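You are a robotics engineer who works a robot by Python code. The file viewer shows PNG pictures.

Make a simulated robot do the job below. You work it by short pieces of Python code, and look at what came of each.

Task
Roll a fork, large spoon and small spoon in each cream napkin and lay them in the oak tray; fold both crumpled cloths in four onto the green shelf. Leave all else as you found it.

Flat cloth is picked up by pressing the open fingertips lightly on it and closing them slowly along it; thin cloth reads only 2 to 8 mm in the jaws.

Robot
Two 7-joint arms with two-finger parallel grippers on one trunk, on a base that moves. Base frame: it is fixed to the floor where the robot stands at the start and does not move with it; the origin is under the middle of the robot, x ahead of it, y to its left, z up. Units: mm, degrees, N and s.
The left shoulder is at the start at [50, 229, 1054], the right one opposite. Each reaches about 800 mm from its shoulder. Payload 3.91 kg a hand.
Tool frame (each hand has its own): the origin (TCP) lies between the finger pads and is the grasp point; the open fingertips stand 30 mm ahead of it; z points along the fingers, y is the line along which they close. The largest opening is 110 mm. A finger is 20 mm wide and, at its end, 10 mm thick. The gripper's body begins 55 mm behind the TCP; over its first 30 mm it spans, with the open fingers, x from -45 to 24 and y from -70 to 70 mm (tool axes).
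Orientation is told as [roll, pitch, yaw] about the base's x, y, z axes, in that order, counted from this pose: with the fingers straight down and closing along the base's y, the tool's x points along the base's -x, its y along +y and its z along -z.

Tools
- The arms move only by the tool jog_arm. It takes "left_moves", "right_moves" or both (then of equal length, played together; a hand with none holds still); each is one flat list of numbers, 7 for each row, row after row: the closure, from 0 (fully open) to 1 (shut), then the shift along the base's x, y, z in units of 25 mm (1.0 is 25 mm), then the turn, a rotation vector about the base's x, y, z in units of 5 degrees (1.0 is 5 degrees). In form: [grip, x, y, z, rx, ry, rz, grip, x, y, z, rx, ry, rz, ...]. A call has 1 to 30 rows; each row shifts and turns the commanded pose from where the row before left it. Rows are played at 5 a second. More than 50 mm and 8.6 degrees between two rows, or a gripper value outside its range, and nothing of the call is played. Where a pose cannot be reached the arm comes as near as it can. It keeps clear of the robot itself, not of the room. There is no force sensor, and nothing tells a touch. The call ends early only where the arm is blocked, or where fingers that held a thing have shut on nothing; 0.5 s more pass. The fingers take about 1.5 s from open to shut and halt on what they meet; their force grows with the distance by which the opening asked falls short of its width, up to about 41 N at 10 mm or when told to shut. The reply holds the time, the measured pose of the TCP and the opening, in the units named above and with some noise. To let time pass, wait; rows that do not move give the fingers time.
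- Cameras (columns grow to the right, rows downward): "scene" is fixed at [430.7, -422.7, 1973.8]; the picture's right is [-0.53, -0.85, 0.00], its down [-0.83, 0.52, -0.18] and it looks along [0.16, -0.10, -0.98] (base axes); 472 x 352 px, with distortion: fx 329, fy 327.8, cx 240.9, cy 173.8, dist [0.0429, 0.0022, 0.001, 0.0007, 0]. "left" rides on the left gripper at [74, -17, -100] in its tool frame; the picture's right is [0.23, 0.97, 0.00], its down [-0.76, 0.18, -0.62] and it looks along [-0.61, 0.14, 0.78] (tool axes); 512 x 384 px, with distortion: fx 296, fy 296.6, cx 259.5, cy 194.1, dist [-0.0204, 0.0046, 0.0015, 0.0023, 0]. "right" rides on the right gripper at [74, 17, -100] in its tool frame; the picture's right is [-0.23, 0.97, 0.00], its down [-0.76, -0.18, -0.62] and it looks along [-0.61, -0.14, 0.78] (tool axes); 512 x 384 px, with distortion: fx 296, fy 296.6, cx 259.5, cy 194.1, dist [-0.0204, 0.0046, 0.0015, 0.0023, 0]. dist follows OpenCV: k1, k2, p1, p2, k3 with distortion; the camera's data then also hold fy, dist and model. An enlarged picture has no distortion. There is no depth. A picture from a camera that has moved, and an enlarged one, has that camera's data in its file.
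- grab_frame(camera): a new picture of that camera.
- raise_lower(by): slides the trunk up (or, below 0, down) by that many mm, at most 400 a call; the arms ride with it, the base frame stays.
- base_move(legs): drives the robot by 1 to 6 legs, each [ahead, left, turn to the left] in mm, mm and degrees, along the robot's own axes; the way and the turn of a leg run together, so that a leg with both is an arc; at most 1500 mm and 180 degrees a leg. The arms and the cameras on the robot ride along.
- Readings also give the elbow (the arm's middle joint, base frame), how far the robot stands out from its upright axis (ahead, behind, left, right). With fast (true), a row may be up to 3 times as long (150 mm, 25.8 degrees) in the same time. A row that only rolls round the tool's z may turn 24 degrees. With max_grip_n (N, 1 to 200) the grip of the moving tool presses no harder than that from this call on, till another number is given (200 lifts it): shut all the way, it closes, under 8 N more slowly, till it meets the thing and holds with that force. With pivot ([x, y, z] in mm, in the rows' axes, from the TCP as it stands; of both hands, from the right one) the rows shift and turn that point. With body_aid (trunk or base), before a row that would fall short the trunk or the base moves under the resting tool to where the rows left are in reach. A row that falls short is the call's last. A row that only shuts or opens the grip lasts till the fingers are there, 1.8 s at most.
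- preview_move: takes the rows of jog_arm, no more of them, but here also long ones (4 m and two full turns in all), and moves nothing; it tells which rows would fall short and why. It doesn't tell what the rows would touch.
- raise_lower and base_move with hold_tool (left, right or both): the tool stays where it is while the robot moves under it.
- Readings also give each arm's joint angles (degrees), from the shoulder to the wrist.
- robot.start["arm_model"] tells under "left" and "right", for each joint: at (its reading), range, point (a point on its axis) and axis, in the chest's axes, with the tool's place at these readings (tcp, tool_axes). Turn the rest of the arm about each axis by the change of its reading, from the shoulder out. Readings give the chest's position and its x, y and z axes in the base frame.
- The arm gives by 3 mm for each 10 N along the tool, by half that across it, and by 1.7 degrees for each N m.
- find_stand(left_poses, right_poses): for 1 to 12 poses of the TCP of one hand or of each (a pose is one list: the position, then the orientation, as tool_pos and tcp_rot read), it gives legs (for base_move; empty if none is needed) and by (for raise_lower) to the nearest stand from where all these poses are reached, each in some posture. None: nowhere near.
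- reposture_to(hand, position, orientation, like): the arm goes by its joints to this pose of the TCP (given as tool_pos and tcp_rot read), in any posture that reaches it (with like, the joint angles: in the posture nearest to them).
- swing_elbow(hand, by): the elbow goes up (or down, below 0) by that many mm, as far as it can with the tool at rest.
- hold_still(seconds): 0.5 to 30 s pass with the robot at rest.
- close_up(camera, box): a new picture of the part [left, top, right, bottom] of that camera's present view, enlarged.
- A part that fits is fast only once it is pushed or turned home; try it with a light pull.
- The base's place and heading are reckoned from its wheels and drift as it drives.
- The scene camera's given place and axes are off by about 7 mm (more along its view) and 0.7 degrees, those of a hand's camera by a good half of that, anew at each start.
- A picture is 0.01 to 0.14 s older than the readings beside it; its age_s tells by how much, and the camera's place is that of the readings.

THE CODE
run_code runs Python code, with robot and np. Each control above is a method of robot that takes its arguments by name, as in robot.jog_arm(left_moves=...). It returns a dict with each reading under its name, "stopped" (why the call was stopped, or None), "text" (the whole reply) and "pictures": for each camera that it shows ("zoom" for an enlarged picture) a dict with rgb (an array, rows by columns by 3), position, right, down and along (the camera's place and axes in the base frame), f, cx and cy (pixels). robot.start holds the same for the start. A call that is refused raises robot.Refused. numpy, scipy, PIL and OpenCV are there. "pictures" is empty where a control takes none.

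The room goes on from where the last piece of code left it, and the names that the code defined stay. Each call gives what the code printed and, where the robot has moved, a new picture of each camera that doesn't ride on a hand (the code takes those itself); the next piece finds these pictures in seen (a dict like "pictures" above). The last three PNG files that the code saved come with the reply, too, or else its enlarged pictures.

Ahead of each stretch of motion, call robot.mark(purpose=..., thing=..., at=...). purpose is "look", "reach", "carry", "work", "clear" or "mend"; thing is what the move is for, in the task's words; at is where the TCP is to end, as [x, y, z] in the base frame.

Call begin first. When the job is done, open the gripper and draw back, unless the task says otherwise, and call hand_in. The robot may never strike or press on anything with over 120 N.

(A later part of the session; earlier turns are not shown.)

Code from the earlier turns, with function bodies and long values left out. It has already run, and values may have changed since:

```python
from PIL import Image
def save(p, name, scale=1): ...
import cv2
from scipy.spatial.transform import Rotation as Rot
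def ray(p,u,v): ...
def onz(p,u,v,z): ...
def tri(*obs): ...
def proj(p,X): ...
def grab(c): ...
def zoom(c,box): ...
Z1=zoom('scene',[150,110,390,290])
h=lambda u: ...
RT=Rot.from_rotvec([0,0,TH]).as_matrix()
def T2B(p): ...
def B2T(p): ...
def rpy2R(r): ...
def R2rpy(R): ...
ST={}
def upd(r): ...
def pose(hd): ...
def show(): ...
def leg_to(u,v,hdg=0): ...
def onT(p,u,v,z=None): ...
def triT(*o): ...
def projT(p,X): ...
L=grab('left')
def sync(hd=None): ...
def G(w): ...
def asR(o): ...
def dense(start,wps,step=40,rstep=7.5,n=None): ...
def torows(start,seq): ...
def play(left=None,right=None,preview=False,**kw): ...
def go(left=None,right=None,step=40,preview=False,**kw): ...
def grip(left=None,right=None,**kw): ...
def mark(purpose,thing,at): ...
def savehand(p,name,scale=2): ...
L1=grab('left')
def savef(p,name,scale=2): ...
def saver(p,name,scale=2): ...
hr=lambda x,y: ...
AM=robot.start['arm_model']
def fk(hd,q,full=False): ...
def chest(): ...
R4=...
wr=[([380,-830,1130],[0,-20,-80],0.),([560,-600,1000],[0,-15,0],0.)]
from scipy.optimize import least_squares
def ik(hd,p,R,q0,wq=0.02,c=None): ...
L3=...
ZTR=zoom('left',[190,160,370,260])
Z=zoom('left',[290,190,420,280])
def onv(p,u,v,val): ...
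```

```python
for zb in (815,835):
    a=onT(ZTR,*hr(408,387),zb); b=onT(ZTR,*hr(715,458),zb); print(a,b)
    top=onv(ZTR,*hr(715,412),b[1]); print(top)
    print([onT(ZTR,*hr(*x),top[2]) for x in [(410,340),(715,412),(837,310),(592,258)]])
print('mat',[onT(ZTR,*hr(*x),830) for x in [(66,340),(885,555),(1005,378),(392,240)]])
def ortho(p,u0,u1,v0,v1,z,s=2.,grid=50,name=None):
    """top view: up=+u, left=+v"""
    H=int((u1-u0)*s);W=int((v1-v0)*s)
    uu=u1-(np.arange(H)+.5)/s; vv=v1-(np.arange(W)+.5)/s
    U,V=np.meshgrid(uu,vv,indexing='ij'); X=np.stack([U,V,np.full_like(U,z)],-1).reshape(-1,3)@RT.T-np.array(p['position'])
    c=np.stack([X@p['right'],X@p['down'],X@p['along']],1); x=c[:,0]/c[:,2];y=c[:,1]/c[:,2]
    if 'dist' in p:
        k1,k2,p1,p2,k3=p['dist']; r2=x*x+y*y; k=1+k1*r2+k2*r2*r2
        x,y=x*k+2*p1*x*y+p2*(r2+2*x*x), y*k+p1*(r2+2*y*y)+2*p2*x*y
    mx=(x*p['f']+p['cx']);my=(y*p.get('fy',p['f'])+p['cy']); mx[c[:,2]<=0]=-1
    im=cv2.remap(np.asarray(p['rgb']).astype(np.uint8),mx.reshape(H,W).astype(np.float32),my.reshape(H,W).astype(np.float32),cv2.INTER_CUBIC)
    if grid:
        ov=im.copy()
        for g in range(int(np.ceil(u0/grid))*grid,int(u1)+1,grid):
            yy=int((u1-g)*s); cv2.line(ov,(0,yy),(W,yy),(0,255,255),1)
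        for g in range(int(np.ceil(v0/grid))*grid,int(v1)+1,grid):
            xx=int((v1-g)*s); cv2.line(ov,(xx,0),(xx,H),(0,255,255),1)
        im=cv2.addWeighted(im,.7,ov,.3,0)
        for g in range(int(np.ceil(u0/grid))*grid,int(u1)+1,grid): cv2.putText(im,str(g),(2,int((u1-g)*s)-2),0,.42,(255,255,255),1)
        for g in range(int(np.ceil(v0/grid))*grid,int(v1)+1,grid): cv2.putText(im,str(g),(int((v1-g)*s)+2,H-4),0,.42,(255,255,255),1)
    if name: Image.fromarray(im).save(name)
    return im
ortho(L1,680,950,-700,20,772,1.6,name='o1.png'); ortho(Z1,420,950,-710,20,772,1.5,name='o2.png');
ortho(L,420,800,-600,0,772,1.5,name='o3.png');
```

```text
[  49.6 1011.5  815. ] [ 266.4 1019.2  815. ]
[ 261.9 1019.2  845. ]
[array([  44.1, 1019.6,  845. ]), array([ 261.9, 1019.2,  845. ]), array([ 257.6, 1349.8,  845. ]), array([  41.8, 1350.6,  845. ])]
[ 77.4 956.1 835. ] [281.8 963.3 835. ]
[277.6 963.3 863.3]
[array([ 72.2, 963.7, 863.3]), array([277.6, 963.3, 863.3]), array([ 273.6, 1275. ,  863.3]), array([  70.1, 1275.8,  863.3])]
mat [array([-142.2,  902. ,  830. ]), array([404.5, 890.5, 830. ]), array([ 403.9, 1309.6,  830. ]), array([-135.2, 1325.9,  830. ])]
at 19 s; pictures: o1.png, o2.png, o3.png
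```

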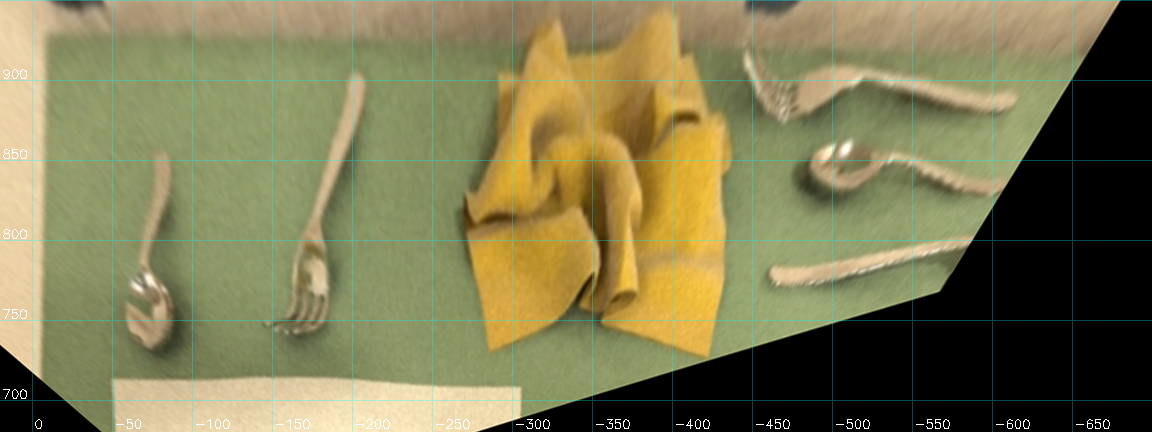

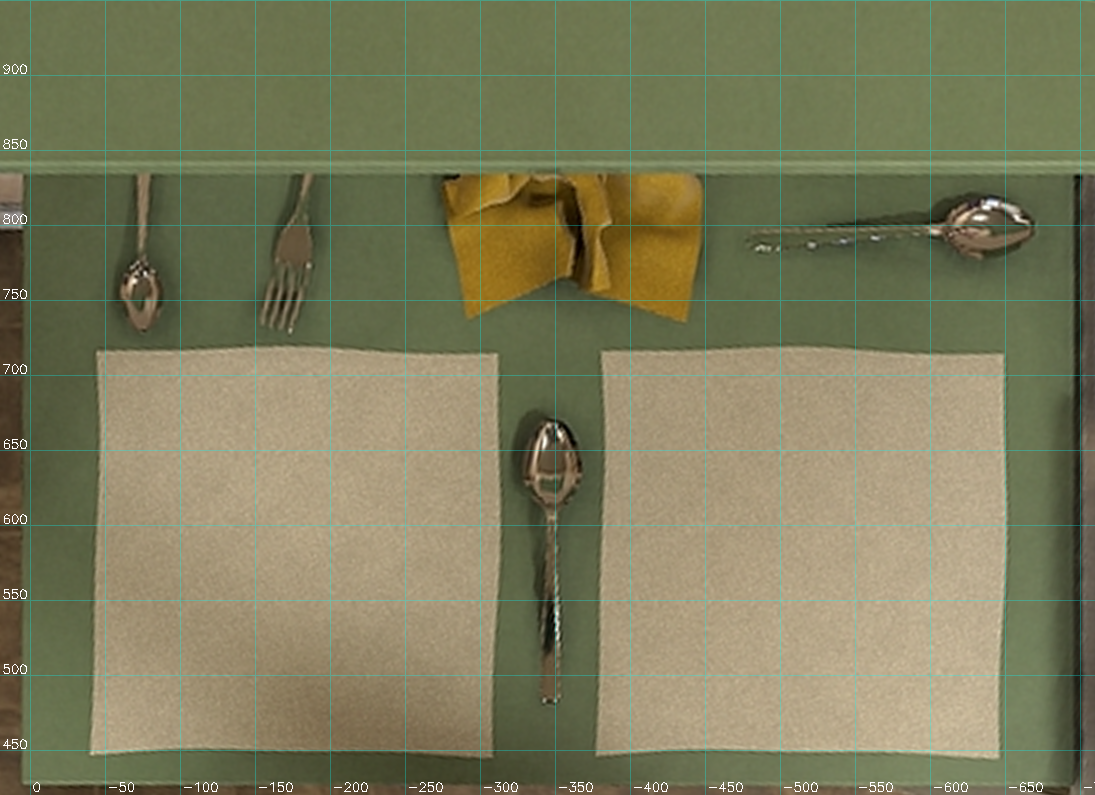

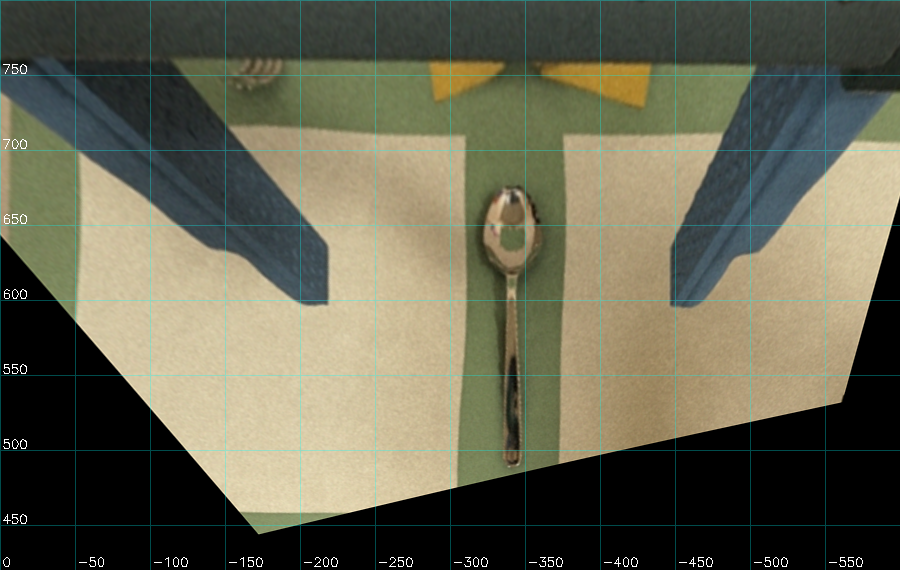

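```python
Z=zoom('scene',[220,262,380,352]); save(Z,'z1.png',2)
ZS=zoom('scene',[165,140,385,292])
def corner(p,uv,win=4):
    g=cv2.cvtColor(np.asarray(p['rgb']).astype(np.uint8),cv2.COLOR_RGB2GRAY)
    rgb=np.asarray(p['rgb']).astype(np.float32); g=cv2.GaussianBlur(rgb[...,0],(0,0),0.8)
    c=cv2.cornerSubPix(g,np.array([[uv]],np.float32),(win,win),(-1,-1),(3,40,0.01))[0,0]
    return float(c[0]),float(c[1])
NP=dict(L1=(447,-40),L2=(444,-308),L3=(713,-313),L4=(716,-46),R1=(446,-378),R2=(444,-646),R3=(713,-650),R4=(715,-382))
cs={k:corner(ZS,projT(ZS,[*v,770])[0]) for k,v in NP.items()}
obsL=dict(L3=(h(524),h(433)),R4=(h(418),h(415)),L4=(h(893),h(487)))
obsL1=dict(L3=(h(504),h(33)),L4=(h(955),h(161)))
for z in (745,750,755,760,765,770):
    print(z,'scene',{k:onT(ZS,*cs[k],z)[:2] for k in('L3','R4','L4','L1')})
    print('   L',{k:onT(L,*corner(L,v),z)[:2] for k,v in obsL.items()},'edge',onT(L,h(1023),h(50),z)[:2],' L1',{k:onT(L1,*corner(L1,v),z)[:2] for k,v in obsL1.items()})
for px in [(1012,510),(921,615),(873,670)]:
    o,d=ray(R4,*hr(*px)); o=B2T(o); d=B2T(d); c=np.array([88,-342.5]); t=((c-o[:2])@d[:2])/(d[:2]@d[:2]); print(o+t*d,np.linalg.norm((o+t*d)[:2]-c))
```

```text
745 scene {'L3': array([ 717.7, -313.4]), 'R4': array([ 718.8, -384.2]), 'L4': array([719.2, -40.3]), 'L1': array([444.2, -35.9])}
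   L {'L3': array([ 733.2, -304.4]), 'R4': array([ 734. , -376.4]), 'L4': array([721.7, -22.6])} edge [ 457.9 -139.1]  L1 {'L3': array([ 735.4, -305.3]), 'L4': array([741.1, -20.4])}
750 scene {'L3': array([ 717. , -313.1]), 'R4': array([ 718.1, -383.6]), 'L4': array([718.5, -41.1]), 'L1': array([444.7, -36.7])}
   L {'L3': array([ 728.7, -305.5]), 'R4': array([ 729.5, -376.3]), 'L4': array([717.4, -28.4])} edge [ 458.  -142.9]  L1 {'L3': array([ 730.2, -305.3]), 'L4': array([735.9, -25.9])}
755 scene {'L3': array([ 716.4, -312.8]), 'R4': array([ 717.5, -383. ]), 'L4': array([717.8, -41.9]), 'L1': array([445.1, -37.5])}
   L {'L3': array([ 724.2, -306.6]), 'R4': array([ 725. , -376.1]), 'L4': array([713.1, -34.2])} edge [ 458.1 -146.8]  L1 {'L3': array([ 725.1, -305.3]), 'L4': array([730.7, -31.5])}
760 scene {'L3': array([ 715.7, -312.5]), 'R4': array([ 716.8, -382.4]), 'L4': array([717.2, -42.7]), 'L1': array([445.6, -38.3])}
   L {'L3': array([ 719.8, -307.6]), 'R4': array([ 720.5, -376. ]), 'L4': array([708.8, -40. ])} edge [ 458.3 -150.6]  L1 {'L3': array([ 720. , -305.4]), 'L4': array([725.4, -37. ])}
765 scene {'L3': array([ 715.1, -312.2]), 'R4': array([ 716.1, -381.8]), 'L4': array([716.5, -43.5]), 'L1': array([446. , -39.2])}
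   L {'L3': array([ 715.3, -308.7]), 'R4': array([ 716. , -375.8]), 'L4': array([704.5, -45.8])} edge [ 458.4 -154.5]  L1 {'L3': array([ 714.9, -305.4]), 'L4': array([720.2, -42.6])}
770 scene {'L3': array([ 714.4, -311.9]), 'R4': array([ 715.4, -381.2]), 'L4': array([715.8, -44.3]), 'L1': array([446.5, -40. ])}
   L {'L3': array([ 710.8, -309.8]), 'R4': array([ 711.5, -375.7]), 'L4': array([700.2, -51.6])} edge [ 458.5 -158.3]  L1 {'L3': array([ 709.8, -305.4]), 'L4': array([715. , -48.1])}
[ -52.1 -440.   922. ] 170.65866909800678
[ -83.4 -483.6  777. ] 222.0349306511257
[-100.2 -515.2  688.6] 255.45152775133133
at 19 s; pictures: z1.png
```

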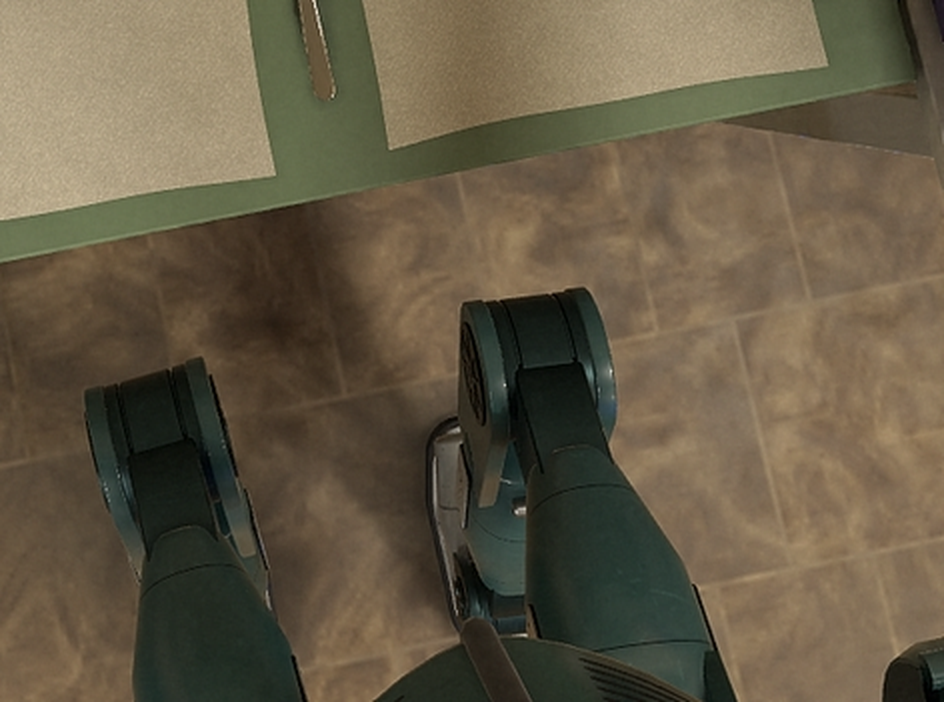

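```python
ZT=755
def overlay(p,hd,name,extra=None,scale=2):
    P,Rm=pose(hd); w=ST[hd+'_gripper_width']/2
    im=cv2.resize(np.asarray(p['rgb']).astype(np.uint8),None,fx=scale,fy=scale,interpolation=cv2.INTER_CUBIC)
    pts=[P+Rm@np.array([x,s*y,z]) for s in(1,-1) for x in(10,-10) for y,z in((w,30),(w+10,30),(w,0))]
    for q in projT(p,pts+(extra or [])):
        cv2.circle(im,(int((q[0]+.5)*scale),int((q[1]+.5)*scale)),2,(255,0,0),-1)
    Image.fromarray(im).rotate(180).save(name)
Z=zoom('left',[90,60,450,330]); overlay(Z,'left','z1.png')
Z=zoom('right',[90,60,450,330]); overlay(Z,'right','z2.png')
def best(hd,p,o,c,seeds=None):
    res=[]
    sg=1
    for q1,q2,q3 in ((70,20,-60),(40,30,-30),(100,10,-90),(60,60,-60),(20,20,-10)):
        q,e,el=ik(hd,p,o,[q1,q2,q3,90,90,-80,0],c=c)
        rg=np.array(AM[hd]['range']); m=np.min(np.minimum(q-rg[:,0],rg[:,1]-q))
        if e<1: res.append((m,q,el))
    return max(res,key=lambda x:x[0]) if res else None
for ub in (150,210):
  for cz in (1054,1180):
    c=[ub,-343,cz]; print('---',c)
    for hd,p,o in [('left',[805,-178,783],[0,-15,-10]),('left',[525,-170,795],[0,-15,-90]),('right',[600,-348,785],[0,0,0]),('right',[525,-150,790],[0,0,90]),('right',[890,-530,785],[25,0,90]),('right',[525,-500,790],[25,0,90]),('left',[460,-55,785],[0,0,0]),('left',[400,-55,800],[0,0,0]),('right',[400,-295,800],[0,0,0])]:
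        b=best(hd,p,o,c); print(hd,p,o,None if b is None else (round(b[0]),b[1].round(),b[2].round()))
print(rpy2R([25,0,90]))
```

```text
--- [150, -343, 1054]
left [805, -178, 783] [0, -15, -10] (43, array([ 84.,  20., -96.,  52.,  84., -66.,  24.]), array([ 496.,  -28., 1018.]))
left [525, -170, 795] [0, -15, -90] (23, array([ 59.,  56., -69., 121.,  80., -81., -29.]), array([364., 133., 962.]))
right [600, -348, 785] [0, 0, 0] (36, array([  86.,   14., -100.,   88.,   87.,  -79.,   75.]), array([ 505., -628., 1031.]))
right [525, -150, 790] [0, 0, 90] (3, array([ 75., -20., -87.,  64.,  74., -91.,  -6.]), array([ 475., -446.,  981.]))
right [890, -530, 785] [25, 0, 90] None
right [525, -500, 790] [25, 0, 90] (24, array([ 84.,  39., -99., 100., 105., -91., -30.]), array([ 452., -751., 1025.]))
left [460, -55, 785] [0, 0, 0] (11, array([ 20.,  67., -31., 133.,  69., -98.,  52.]), array([261., 168., 939.]))
left [400, -55, 800] [0, 0, 0] None
right [400, -295, 800] [0, 0, 0] (26, array([ 84.,   4., -98., 118.,  81., -85., 115.]), array([ 509., -574., 1019.]))
--- [150, -343, 1180]
left [805, -178, 783] [0, -15, -10] (29, array([ 65.,   9., -76.,  31.,  66., -59.,  13.]), array([ 483.,  -82., 1056.]))
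left [525, -170, 795] [0, -15, -90] (34, array([ 30.,  47., -54., 110.,  60., -78., -40.]), array([322., 101., 992.]))
right [600, -348, 785] [0, 0, 0] (33, array([  71.,   10., -102.,   77.,   74.,  -71.,   71.]), array([ 490., -609., 1076.]))
right [525, -150, 790] [0, 0, 90] None
right [890, -530, 785] [25, 0, 90] None
right [525, -500, 790] [25, 0, 90] (36, array([  72.,   33., -105.,   88.,   97.,  -79.,  -36.]), array([ 456., -726., 1093.]))
left [460, -55, 785] [0, 0, 0] (23, array([  7.,  58., -36., 121.,  49., -86.,  45.]), array([ 237.,  143., 1010.]))
left [400, -55, 800] [0, 0, 0] (11, array([-20.,  43.,  -7., 133.,  37., -99.,  32.]), array([141.,  94., 957.]))
right [400, -295, 800] [0, 0, 0] (28, array([  59.,    7., -101.,  108.,   56.,  -87.,  105.]), array([ 463., -588., 1015.]))
--- [210, -343, 1054]
left [805, -178, 783] [0, -15, -10] (48, array([ 84.,  31., -97.,  75.,  78., -67.,  38.]), array([ 535.,   26., 1024.]))
left [525, -170, 795] [0, -15, -90] (10, array([  23.,   46.,  -31.,  134.,   67., -103.,  -30.]), array([364., 101., 855.]))
right [600, -348, 785] [0, 0, 0] (35, array([  86.,   17., -100.,  102.,   84.,  -80.,   86.]), array([ 562., -641., 1028.]))
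right [525, -150, 790] [0, 0, 90] (4, array([ 74., -19., -89.,  77.,  74., -92.,   5.]), array([ 535., -450.,  974.]))
right [890, -530, 785] [25, 0, 90] None
right [525, -500, 790] [25, 0, 90] (29, array([  85.,   44., -102.,  114.,  104.,  -86.,  -21.]), array([ 496., -772., 1029.]))
left [460, -55, 785] [0, 0, 0] None
left [400, -55, 800] [0, 0, 0] None
right [400, -295, 800] [0, 0, 0] (19, array([ 81.,  -1., -98., 125.,  78., -89., 127.]), array([ 565., -546., 1001.]))
--- [210, -343, 1180]
left [805, -178, 783] [0, -15, -10] (47, array([ 71.,  24., -99.,  62.,  73., -55.,  35.]), array([ 535.,   -4., 1085.]))
left [525, -170, 795] [0, -15, -90] (22, array([ 11.,  45., -40., 122.,  52., -85., -41.]), array([319.,  98., 961.]))
right [600, -348, 785] [0, 0, 0] (37, array([  68.,   14., -101.,   91.,   68.,  -75.,   82.]), array([ 542., -630., 1062.]))
right [525, -150, 790] [0, 0, 90] (3, array([ 50., -20., -86.,  65.,  48., -89.,  -6.]), array([ 478., -446.,  997.]))
right [890, -530, 785] [25, 0, 90] None
right [525, -500, 790] [25, 0, 90] (37, array([  73.,   38., -110.,  102.,   93.,  -74.,  -27.]), array([ 503., -748., 1099.]))
left [460, -55, 785] [0, 0, 0] (14, array([-20.,  42.,  -9., 130.,  35., -97.,  31.]), array([198.,  92., 956.]))
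left [400, -55, 800] [0, 0, 0] (3, array([-37.,  35.,   2., 141.,  29., -98.,  26.]), array([126.,  66., 965.]))
right [400, -295, 800] [0, 0, 0] (21, array([  52.,    5., -102.,  114.,   49.,  -94.,  112.]), array([ 501., -578.,  983.]))
[[-0.  -0.9 -0.4]
 [-1.   0.   0. ]
 [ 0.   0.4 -0.9]]
at 19 s; pictures: z1.png, z2.png
```

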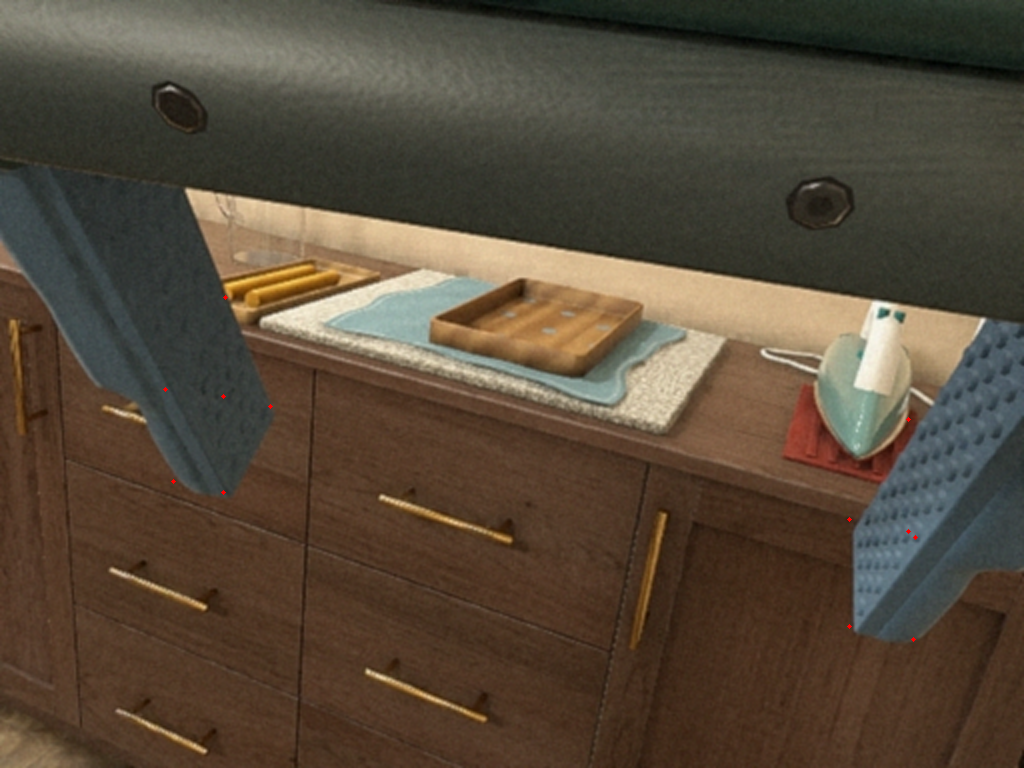

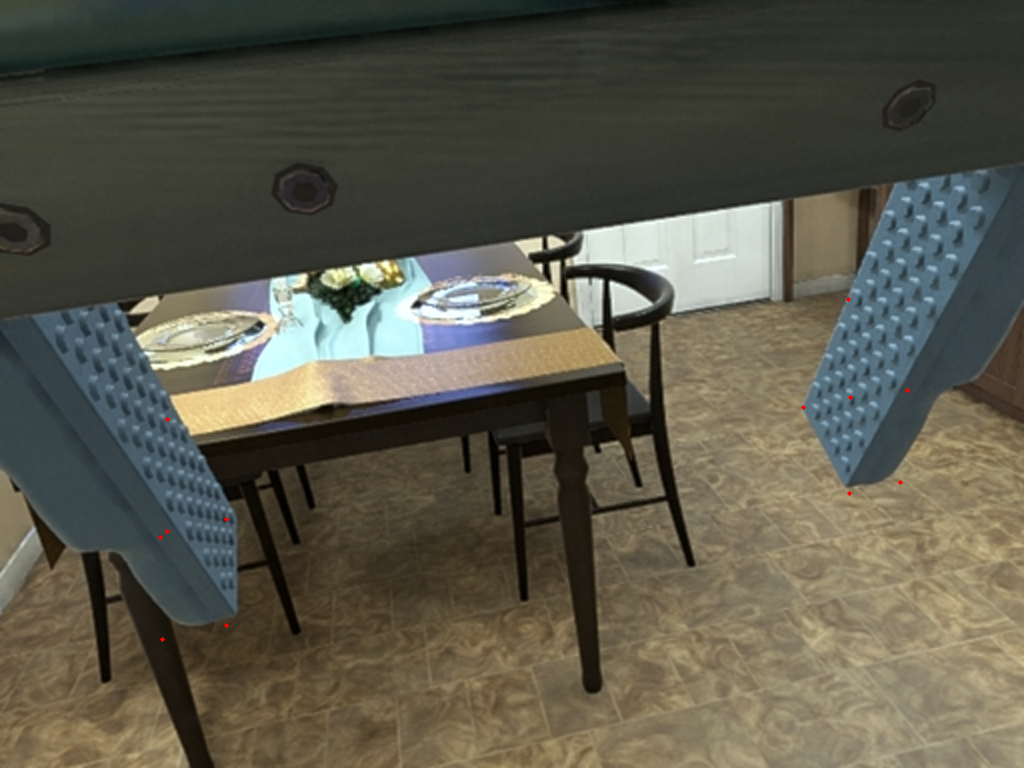

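```python
Z=zoom('scene',[220,262,380,352])
for z in (300,400,500): print('knee',onT(Z,h(530),h(292),z),onT(Z,h(145),h(372),z))
for z in (800,1000,1150): print('chest',onT(Z,h(500),h(638),z))
for ub in (190,215):
  for cz in (1054,):
    c=[ub,-343,cz]; print('---',c)
    for hd,p,o in [('right',[890,-530,785],[-25,0,90]),('right',[795,-590,785],[0,0,90]),('right',[845,-550,785],[-12,0,90]),('right',[537,-500,795],[-25,0,90]),('right',[537,-200,790],[0,0,90]),('left',[537,-200,800],[0,0,80]),('left',[805,-178,783],[0,0,-10]),('left',[795,-75,783],[0,0,0])]:
        b=best(hd,p,o,c); print(hd,p,o,None if b is None else (round(b[0]),b[1].round(),b[2].round()))
```

```text
knee [ 271.6 -521.5  300. ] [ 270.1 -200.7  300. ]
knee [ 288.5 -504.5  400. ] [ 287. -203.  400.]
knee [ 305.4 -487.6  500. ] [ 304.  -205.2  500. ]
chest [ 179.7 -378.8  800. ]
chest [ 243.6 -354.8 1000. ]
chest [ 291.4 -336.9 1150. ]
--- [190, -343, 1054]
right [890, -530, 785] [-25, 0, 90] (41, array([ 77.,  18., -81.,  45.,  66., -63., -60.]), array([ 535., -647.,  990.]))
right [795, -590, 785] [0, 0, 90] (35, array([ 85.,  28., -96.,  54.,  91., -80., -64.]), array([ 521., -702., 1026.]))
right [845, -550, 785] [-12, 0, 90] (45, array([ 85.,  22., -97.,  49.,  86., -69., -61.]), array([ 534., -668., 1023.]))
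right [537, -500, 795] [-25, 0, 90] (4, array([  31.,   41.,  -51.,  140.,   31., -107.,  -23.]), array([ 375., -766.,  852.]))
right [537, -200, 790] [0, 0, 90] (13, array([ 74., -10., -88.,  84.,  74., -93.,   2.]), array([ 531., -500.,  971.]))
left [537, -200, 800] [0, 0, 80] (11, array([ 82.,  45., -95., 125.,  80., -85., 161.]), array([ 470.,   92., 1021.]))
left [805, -178, 783] [0, 0, -10] (34, array([ 84.,  17., -96.,  48.,  91., -81.,  21.]), array([ 541.,  -43., 1021.]))
left [795, -75, 783] [0, 0, 0] (35, array([ 85.,  30., -97.,  54.,  92., -80.,  24.]), array([ 516.,   25., 1026.]))
--- [215, -343, 1054]
right [890, -530, 785] [-25, 0, 90] (47, array([ 76.,  24., -82.,  57.,  63., -65., -53.]), array([ 549., -678.,  986.]))
right [795, -590, 785] [0, 0, 90] (36, array([ 86.,  34., -98.,  65.,  91., -79., -58.]), array([ 533., -727., 1030.]))
right [845, -550, 785] [-12, 0, 90] (46, array([ 86.,  27., -99.,  60.,  85., -69., -55.]), array([ 549., -696., 1030.]))
right [537, -500, 795] [-25, 0, 90] None
right [537, -200, 790] [0, 0, 90] (13, array([ 73., -10., -89.,  88.,  73., -93.,   7.]), array([ 555., -500.,  968.]))
left [537, -200, 800] [0, 0, 80] (7, array([ 81.,  46., -94., 130.,  78., -86., 165.]), array([ 490.,   96., 1015.]))
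left [805, -178, 783] [0, 0, -10] (35, array([ 85.,  22., -97.,  59.,  91., -80.,  27.]), array([ 558.,  -15., 1026.]))
left [795, -75, 783] [0, 0, 0] (36, array([ 85.,  36., -98.,  64.,  91., -79.,  29.]), array([ 528.,   50., 1031.]))
at 19 s; pictures: 084_zoom.png
```

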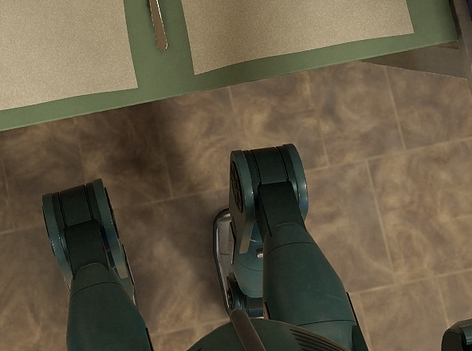

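```python
def repo(hd,p,o,like=None):
    kw=dict(hand=hd,position=T2B(p).tolist(),orientation=R2rpy(RT@asR(o)).tolist())
    if like is not None: kw['like']=[float(x) for x in like]
    r=upd(robot.reposture_to(**kw)); sync(hd); 
    if r['stopped']: print(r['text'])
    return r
def base(u,v,hdg=0,**kw):
    r=upd(robot.base_move(legs=[leg_to(u,v,hdg)],**kw)); sync()
    if r['stopped']: print(r['text'])
    return r
mark('reach','large spoon',[575,-346,880])
base(176,-343); show()
b=best('right',[575,-346,880],[0,0,0],[176,-343,1054]); print(b)
q0=np.array(ST['right_joint angles'])
c,C=chest()
for s in np.linspace(0,1,9):
    p,R,pts,_=fk('right',q0+(b[1]-q0)*s,True); print(c+C@p,c+C@pts[3],c+C@pts[5])
```

```text
left [ 583.3  151.1 1119.3] [ -0.1 -31.9 100.3] w 109.9 q [152.2, 55.8, -136.3, 86.4, -90.8, 115.3, -69.8] elb [ 320.2  134.8 1210.8]
right [ 289.1 -949.9 1249.4] [   0.   -30.  -179.7] w 109.9 q [124.8, 27.4, 41.6, 60.8, -138.9, -115.3, 54.7] elb [ 434.8 -725.7 1220. ]
base [ 172.3 -342.4] 0.3 chest z 1053.8 t 20.7 stopped None out [490.0, 300.0, 550.0, 680.0]
(np.float64(32.23061812109829), array([100.2,  16.4, -98.3, 101.7,  98.5, -82.8,  84.1]), array([ 524.8, -640.4, 1104.7]))
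[ 288.9 -950.  1249.1] [ 435.1 -725.6 1219.6] [ 384.1 -949.7 1413.5]
[ 328.4 -961.  1303.3] [ 447.  -714.5 1213.8] [ 386.8 -873.7 1461.7]
[ 397.5 -939.9 1389.8] [ 459.5 -702.4 1205.8] [ 408.9 -780.  1491.8]
[ 497.6 -857.7 1471.7] [ 472.4 -690.  1195. ] [ 445.8 -676.3 1494.2]
[ 613.9 -713.2 1493.9] [ 484.9 -677.8 1181.4] [ 489.9 -572.6 1463. ]
[ 710.4 -542.4 1415.9] [ 496.5 -666.2 1165. ] [ 532.1 -479.2 1397.8]
[ 744.4 -402.2 1245.1] [ 506.7 -655.7 1146.3] [ 563.7 -405.8 1303.6]
[ 692.7 -335.9 1040.5] [ 515.  -646.7 1125.9] [ 577.8 -359.7 1189.9]
[ 570.8 -344.9  879.6] [ 521.2 -639.4 1104.4] [ 570.9 -344.8 1069.6]
at 21 s; pictures: scene
```

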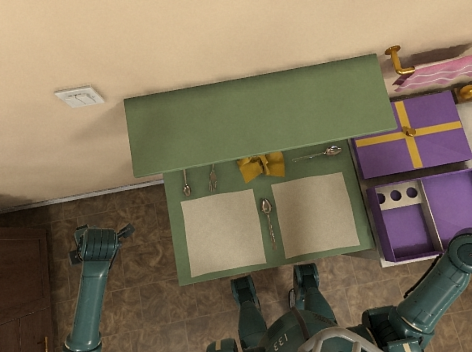

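```python
try:
    r=repo('right',[570,-346,880],[0,0,0],like=[88,17,-100,100,88,-80,84]); show()
    R6=grab('right'); saver(R6,'right.png')
except robot.Refused as e: print(e)
```

```text
left [ 583.4  151.2 1119.7] [ -0.1 -31.9 100.3] w 109.9 q [152.0, 56.0, -136.0, 86.4, -91.0, 115.5, -69.7] elb [ 321.   135.1 1211. ]
right [ 570.8 -346.   880. ] [ 0.2 -0.2  0.2] w 109.9 q [94.1, 17.2, -91.6, 102.1, 93.6, -88.6, 84.7] elb [ 524.4 -643.7 1074.9]
base [ 172.8 -342.4] 0.3 chest z 1054.3 t 26.7 stopped None out [490.0, 300.0, 550.0, 350.0]
at 27 s; pictures: scene, right.png
```

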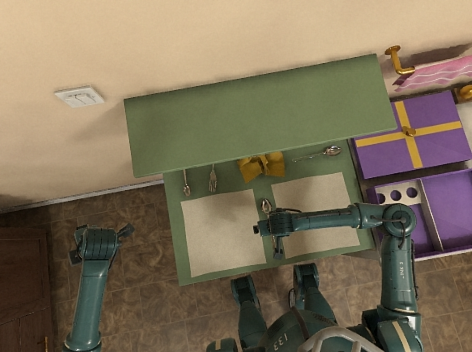

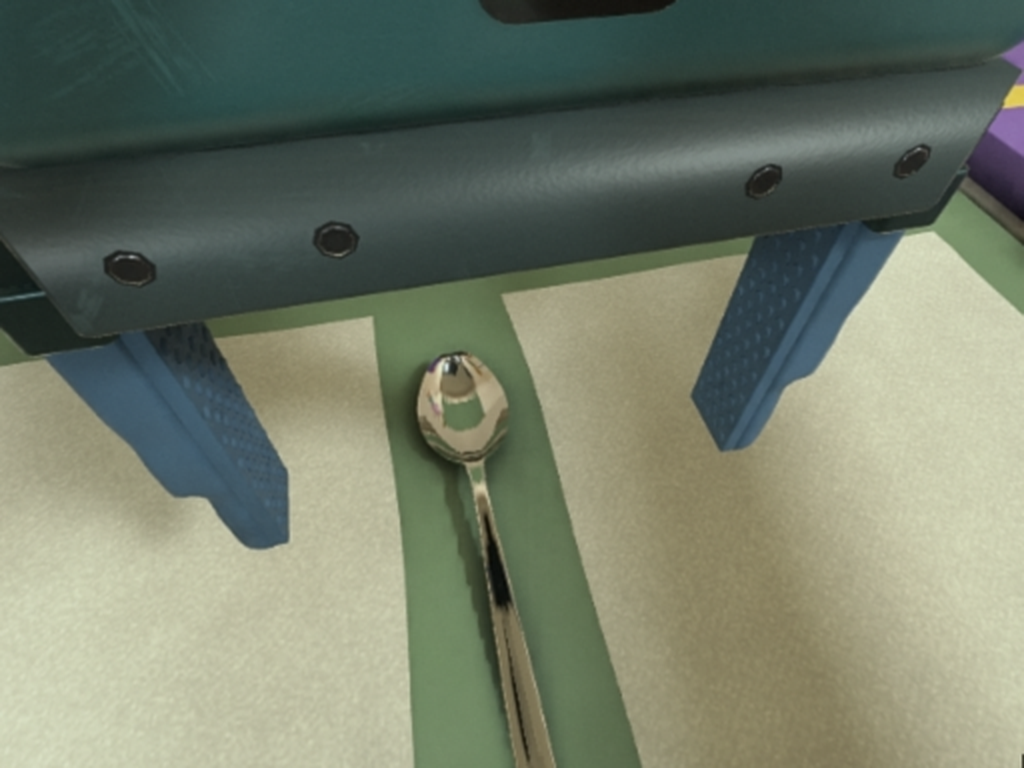

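```python
wl=[([620,-20,980],[0,-15,45],G(80)),([775,-170,850],[0,-5,-6],G(40))]
r=go(left=wl,preview=True)
if 'every row' in r['text']:
    mark('reach','fork',wl[-1][0]); go(left=wl); show()
    L4=grab('left'); saver(L4,'left.png')
    ortho(L4,680,940,-320,10,755,3,name='o1.png'); ortho(R6,470,740,-520,-200,755,3,name='o2.png')
```

```text
PREVIEW every row is in reach
left at [ 774.1 -171.   849.7] [ 0.1 -5.1 -6.2] w 40.3 err [-0.9 -1.  -0.3] 0.2
left [ 774.1 -171.   849.7] [ 0.1 -5.1 -6.2] w 40.3 q [100.1, 23.1, -112.7, 63.8, -75.8, 73.4, -148.6] elb [ 510.9   -8.9 1096.9]
right [ 570.4 -345.7  880. ] [ 0.2 -0.2  0.2] w 109.9 q [94.1, 17.2, -91.6, 102.1, 93.6, -88.6, 84.8] elb [ 524.4 -643.7 1074.9]
base [ 172.8 -342.4] 0.3 chest z 1053.7 t 30.2 stopped None out [640.0, 300.0, 410.0, 350.0]
at 30 s; pictures: scene, left.png, o1.png, o2.png
```

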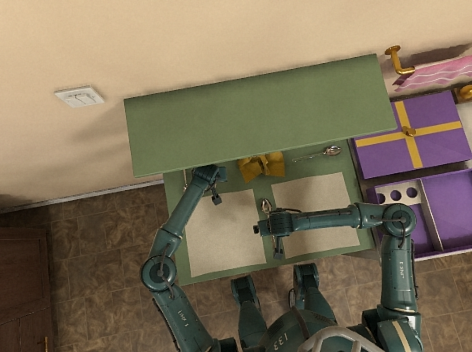

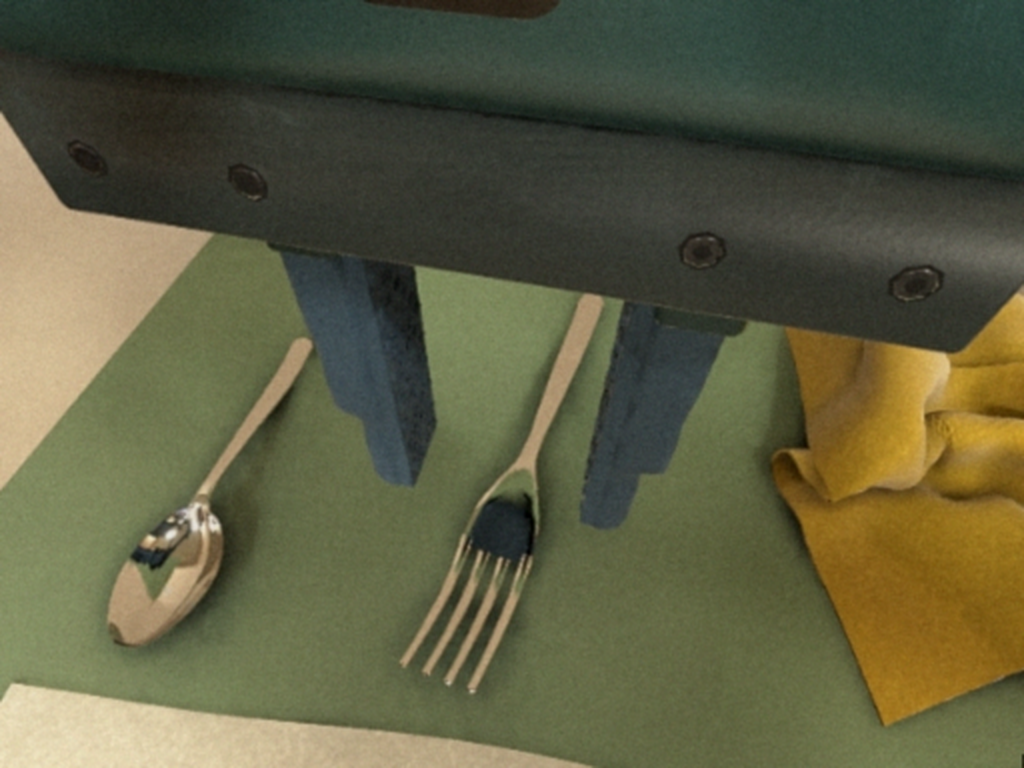

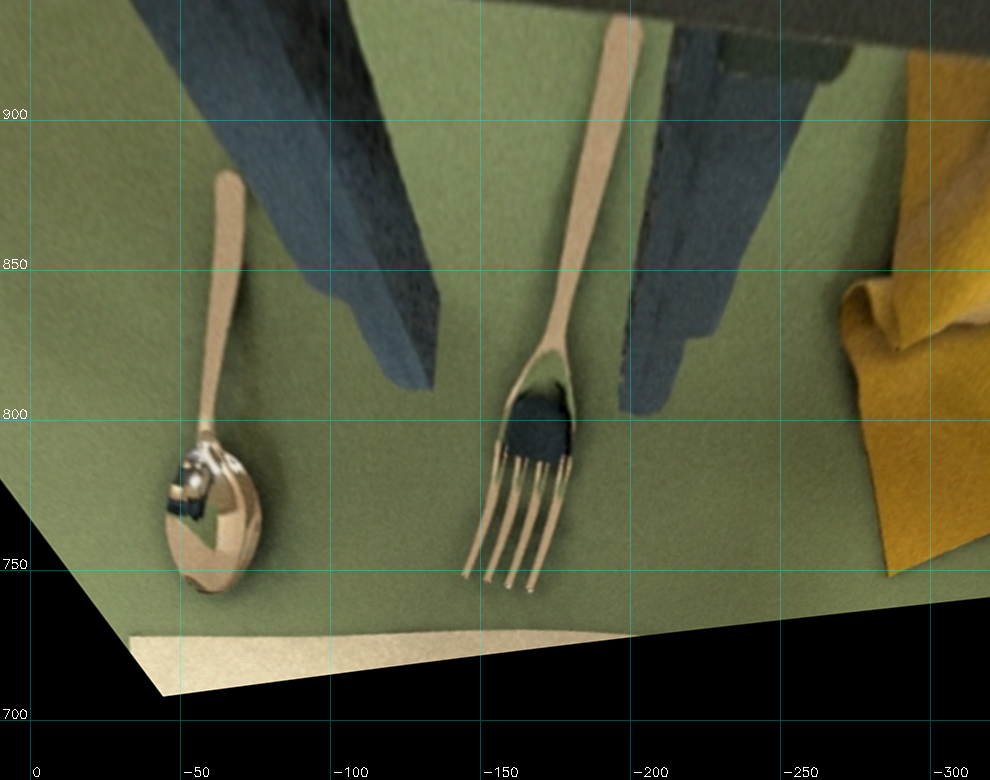

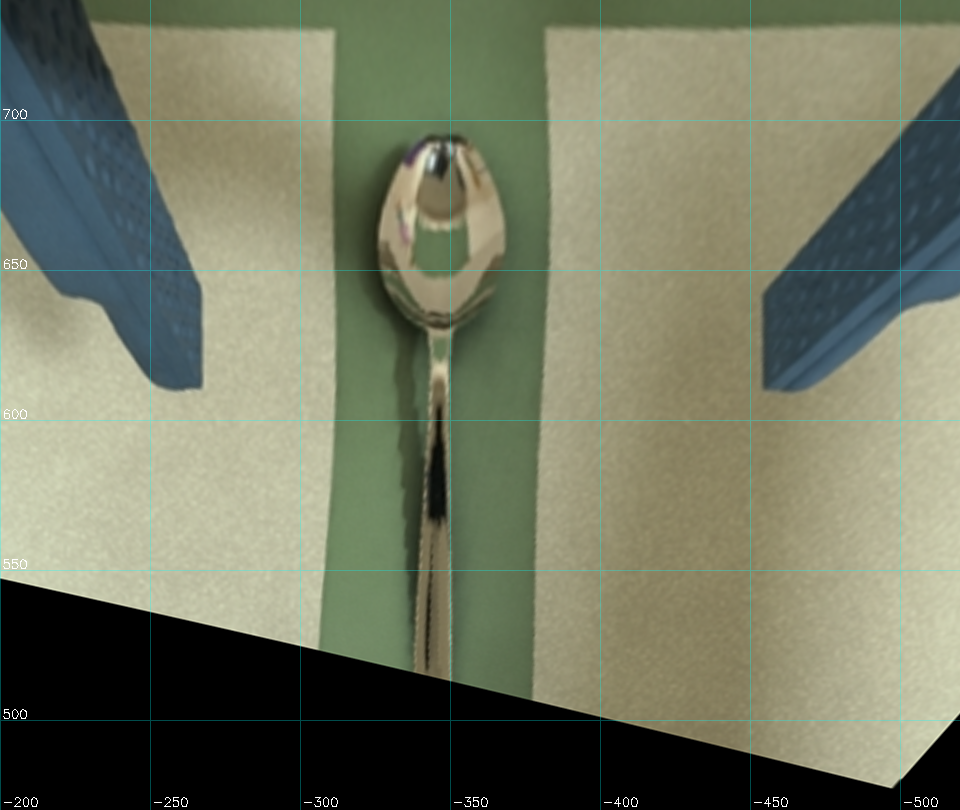

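```python
for n,a,b in [('napL4',(72,606),(13,684)),('yellow',(491,691),(886,724)),('forkend',(434,517),(592,297)),('forkneck',(356,570),(527,462)),('tine',(262,611),(403,664)),('smend',(263,512),(303,341)),('smneck',(190,551),(203,497))]:
    print(n,triT((L1,*hr(*a)),(L4,*hr(*b))))
print('L3',triT((L1,h(504),h(33)),(R6,*hr(373,317))), triT((L,h(524),h(433)),(R6,*hr(373,317))))
for z in (755,765,770):
    print(z,'spoon neck',onT(R6,*hr(475,465),z),onT(R6,*hr(534,767),z),'tip',onT(R6,*hr(455,352),z))
    print('  fork',onT(L4,*hr(527,462),z),onT(L4,*hr(592,297),z))
Z=zoom('right',[180,0,340,220]); saver(Z,'z1.png')
```

```text
napL4 (array([726.8, -37.4, 759. ]), [0.4, 0.4])
yellow (array([ 747.4, -285.4,  757.2]), [0.2, 0.2])
forkend (array([ 928.2, -197.9,  757.3]), [0.8, 0.8])
forkneck (array([ 819. , -174.4,  764. ]), [1.4, 1.4])
tine (array([ 741.6, -149. ,  776. ]), [0.1, 0.1])
smend (array([883.7, -63.7, 751.5]), [0.6, 0.6])
smneck (array([787.2, -68.6, 769.5]), [0.0, 0.0])
L3 (array([ 823.8, -304.2,  660.9]), [1.5, 1.5]) (array([ 685. , -315. ,  798.3]), [0.7, 0.7])
755 spoon neck [ 628.3 -347.   755. ] [ 514.6 -343.7  755. ] tip [ 694.7 -350.   755. ]
  fork [ 826.6 -175.2  755. ] [ 932.2 -198.6  755. ]
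765 spoon neck [ 622.4 -346.3  765. ] [ 513.8 -343.1  765. ] tip [ 685.9 -349.1  765. ]
  fork [ 819.4 -175.4  765. ] [ 919.4 -197.6  765. ]
770 spoon neck [ 619.5 -345.9  770. ] [ 513.4 -342.8  770. ] tip [ 681.5 -348.7  770. ]
  fork [ 815.8 -175.5  770. ] [ 913. -197.  770.]
at 30 s; pictures: z1.png
```

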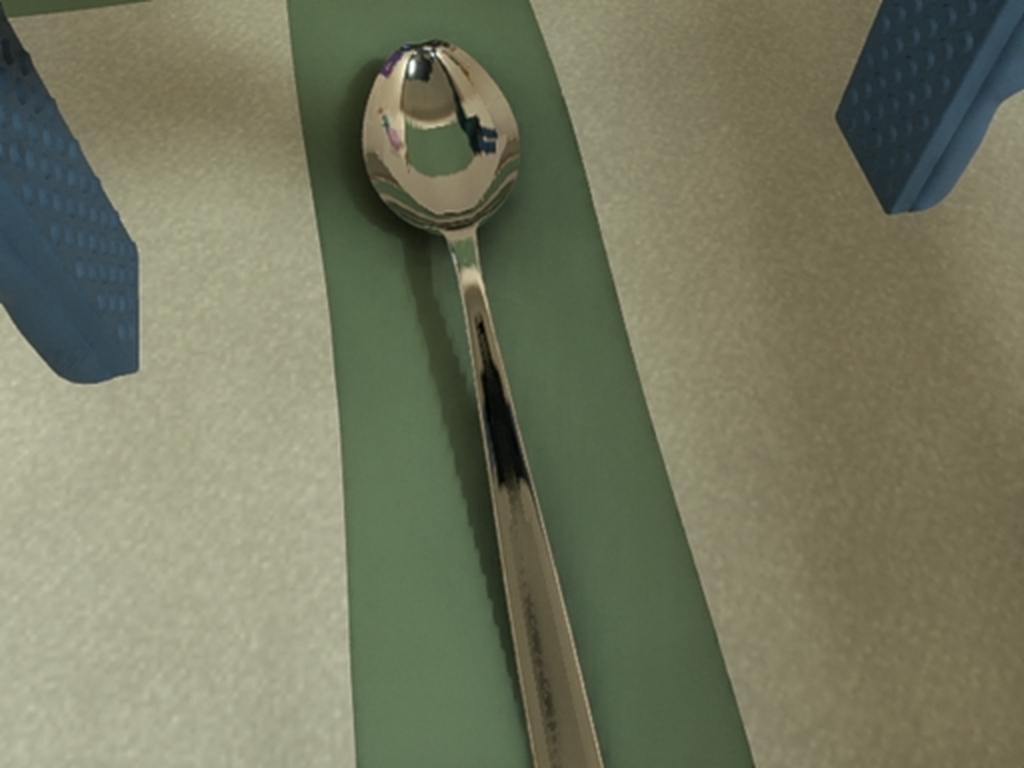

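```python
mark('reach','large spoon',[594,-345,791])
go(right=[([590,-345,830],[0,0,-1],G(34),14),([594,-345,791],[0,0,-1],G(30),14)])
R7=grab('right'); overlay(R7,'right','right.png')
```

```text
right at [ 593.2 -344.9  791. ] [-0.2  0.1 -1.2] w 31.7 err [-0.8  0.1  0. ] 0.3
at 32 s; pictures: scene, right.png
```

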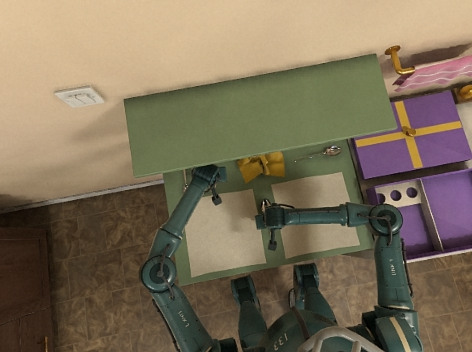

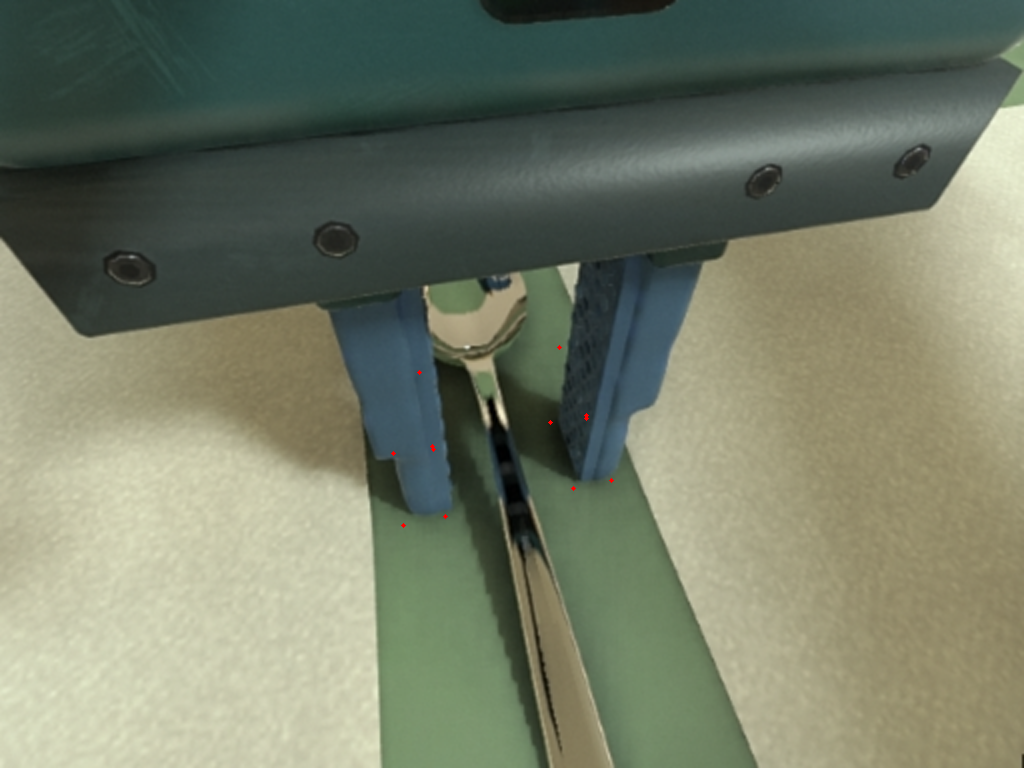

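```python
print('neck',triT((R6,*hr(475,465)),(R7,*hr(480,362))))
a=onT(R7,*hr(379,767),756);b=onT(R7,*hr(757,767),756); print(a,b,onT(R6,*hr(413,720),756),onT(R6,*hr(625,720),756))
grip(right=1.,max_grip_n=20)
mark('carry','large spoon',[549,-507,800])
go(right=[([592,-347,825],[0,0,0],1.,18),([560,-440,850],[0,0,55],1.),([549,-507,815],[0,0,90],1.,25)])
R8=grab('right'); overlay(R8,'right','right.png')
Z=zoom('scene',[165,140,385,292]); ortho(Z,420,850,-710,20,756,1.5,name='o1.png');
```

```text
neck (array([ 617.5, -345.7,  773.5]), [0.0, 0.0])
[ 537.3 -307.   756. ] [ 518.9 -377.8  756. ] [ 536.6 -307.8  756. ] [ 520.4 -376.6  756. ]
right at [ 593.7 -344.9  790.9] [-0.2  0.1 -1.2] w 5.6 err [-0.3  0.1 -0.1] 0.3
right at [ 548.3 -506.7  814.6] [ 0.   0.  89.7] w 5.6 err [-0.7  0.3 -0.4] 0.3
at 37 s; pictures: scene, right.png, o1.png
```

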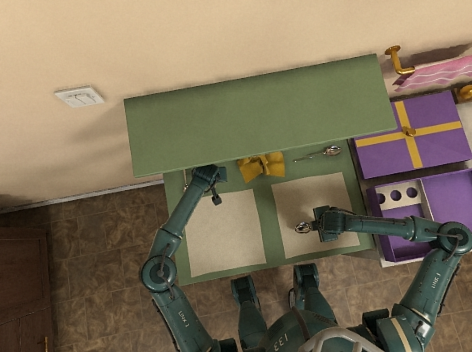

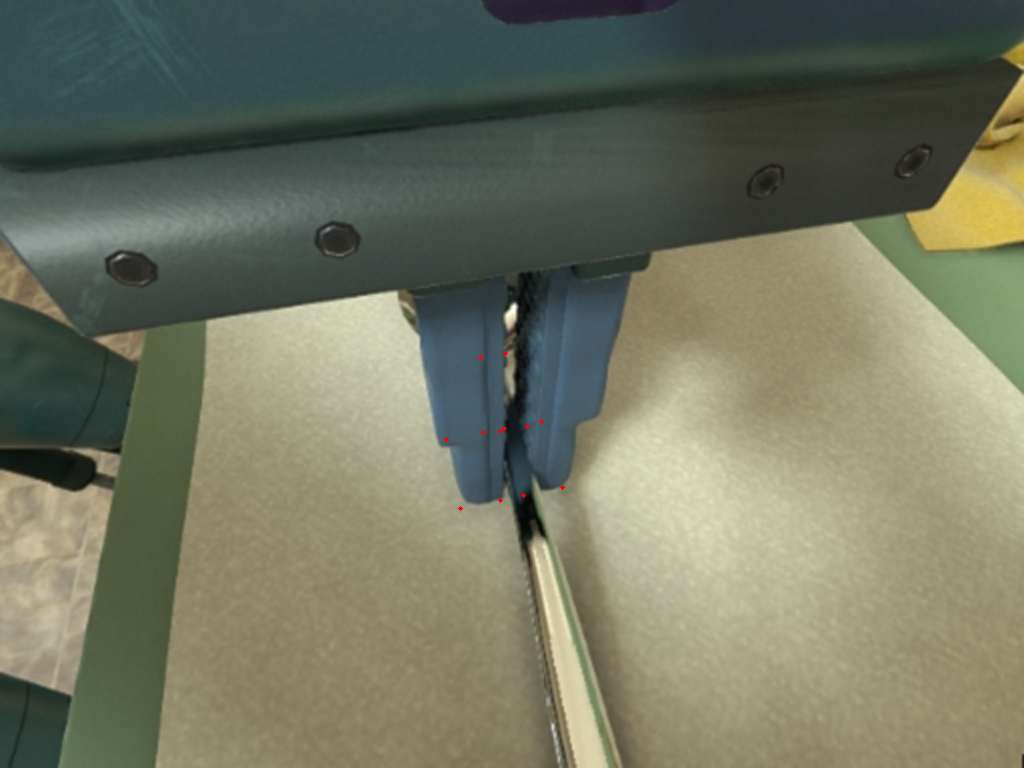

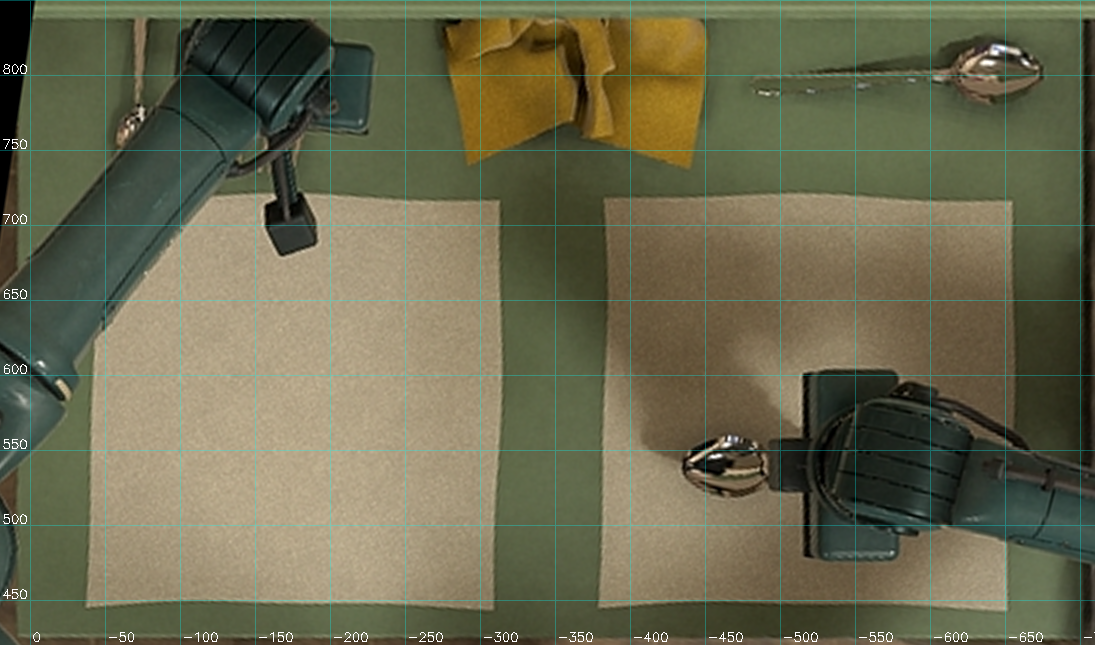

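```python
go(right=[([549,-507,794],[0,0,90],1.,10)])
grip(right=G(26))
mark('reach','large spoon',[808,-584,850])
go(right=[([551,-507,835],[0,0,90],G(26),22),([700,-560,865],[0,0,90],G(28)),([808,-584,850],[0,0,90],G(28))])
R9=grab('right'); saver(R9,'right.png'); ortho(R9,740,960,-700,-400,760,3,name='o2.png')
Z=zoom('scene',[165,140,385,292]); ortho(Z,420,850,-710,20,756,1.5,name='o1.png');
```

```text
right at [ 548.4 -507.4  794. ] [-0.1  0.1 89.6] w 5.6 err [-0.6 -0.4  0. ] 0.4
right at [ 548.5 -507.3  793.9] [-0.1  0.1 89.6] w 25.7 err [-0.5 -0.3 -0.1] 0.4
right at [ 806.7 -584.2  849.4] [-0.3  0.1 89.7] w 28.7 err [-1.3 -0.2 -0.6] 0.4
at 42 s; pictures: scene, right.png, o2.png, o1.png
```

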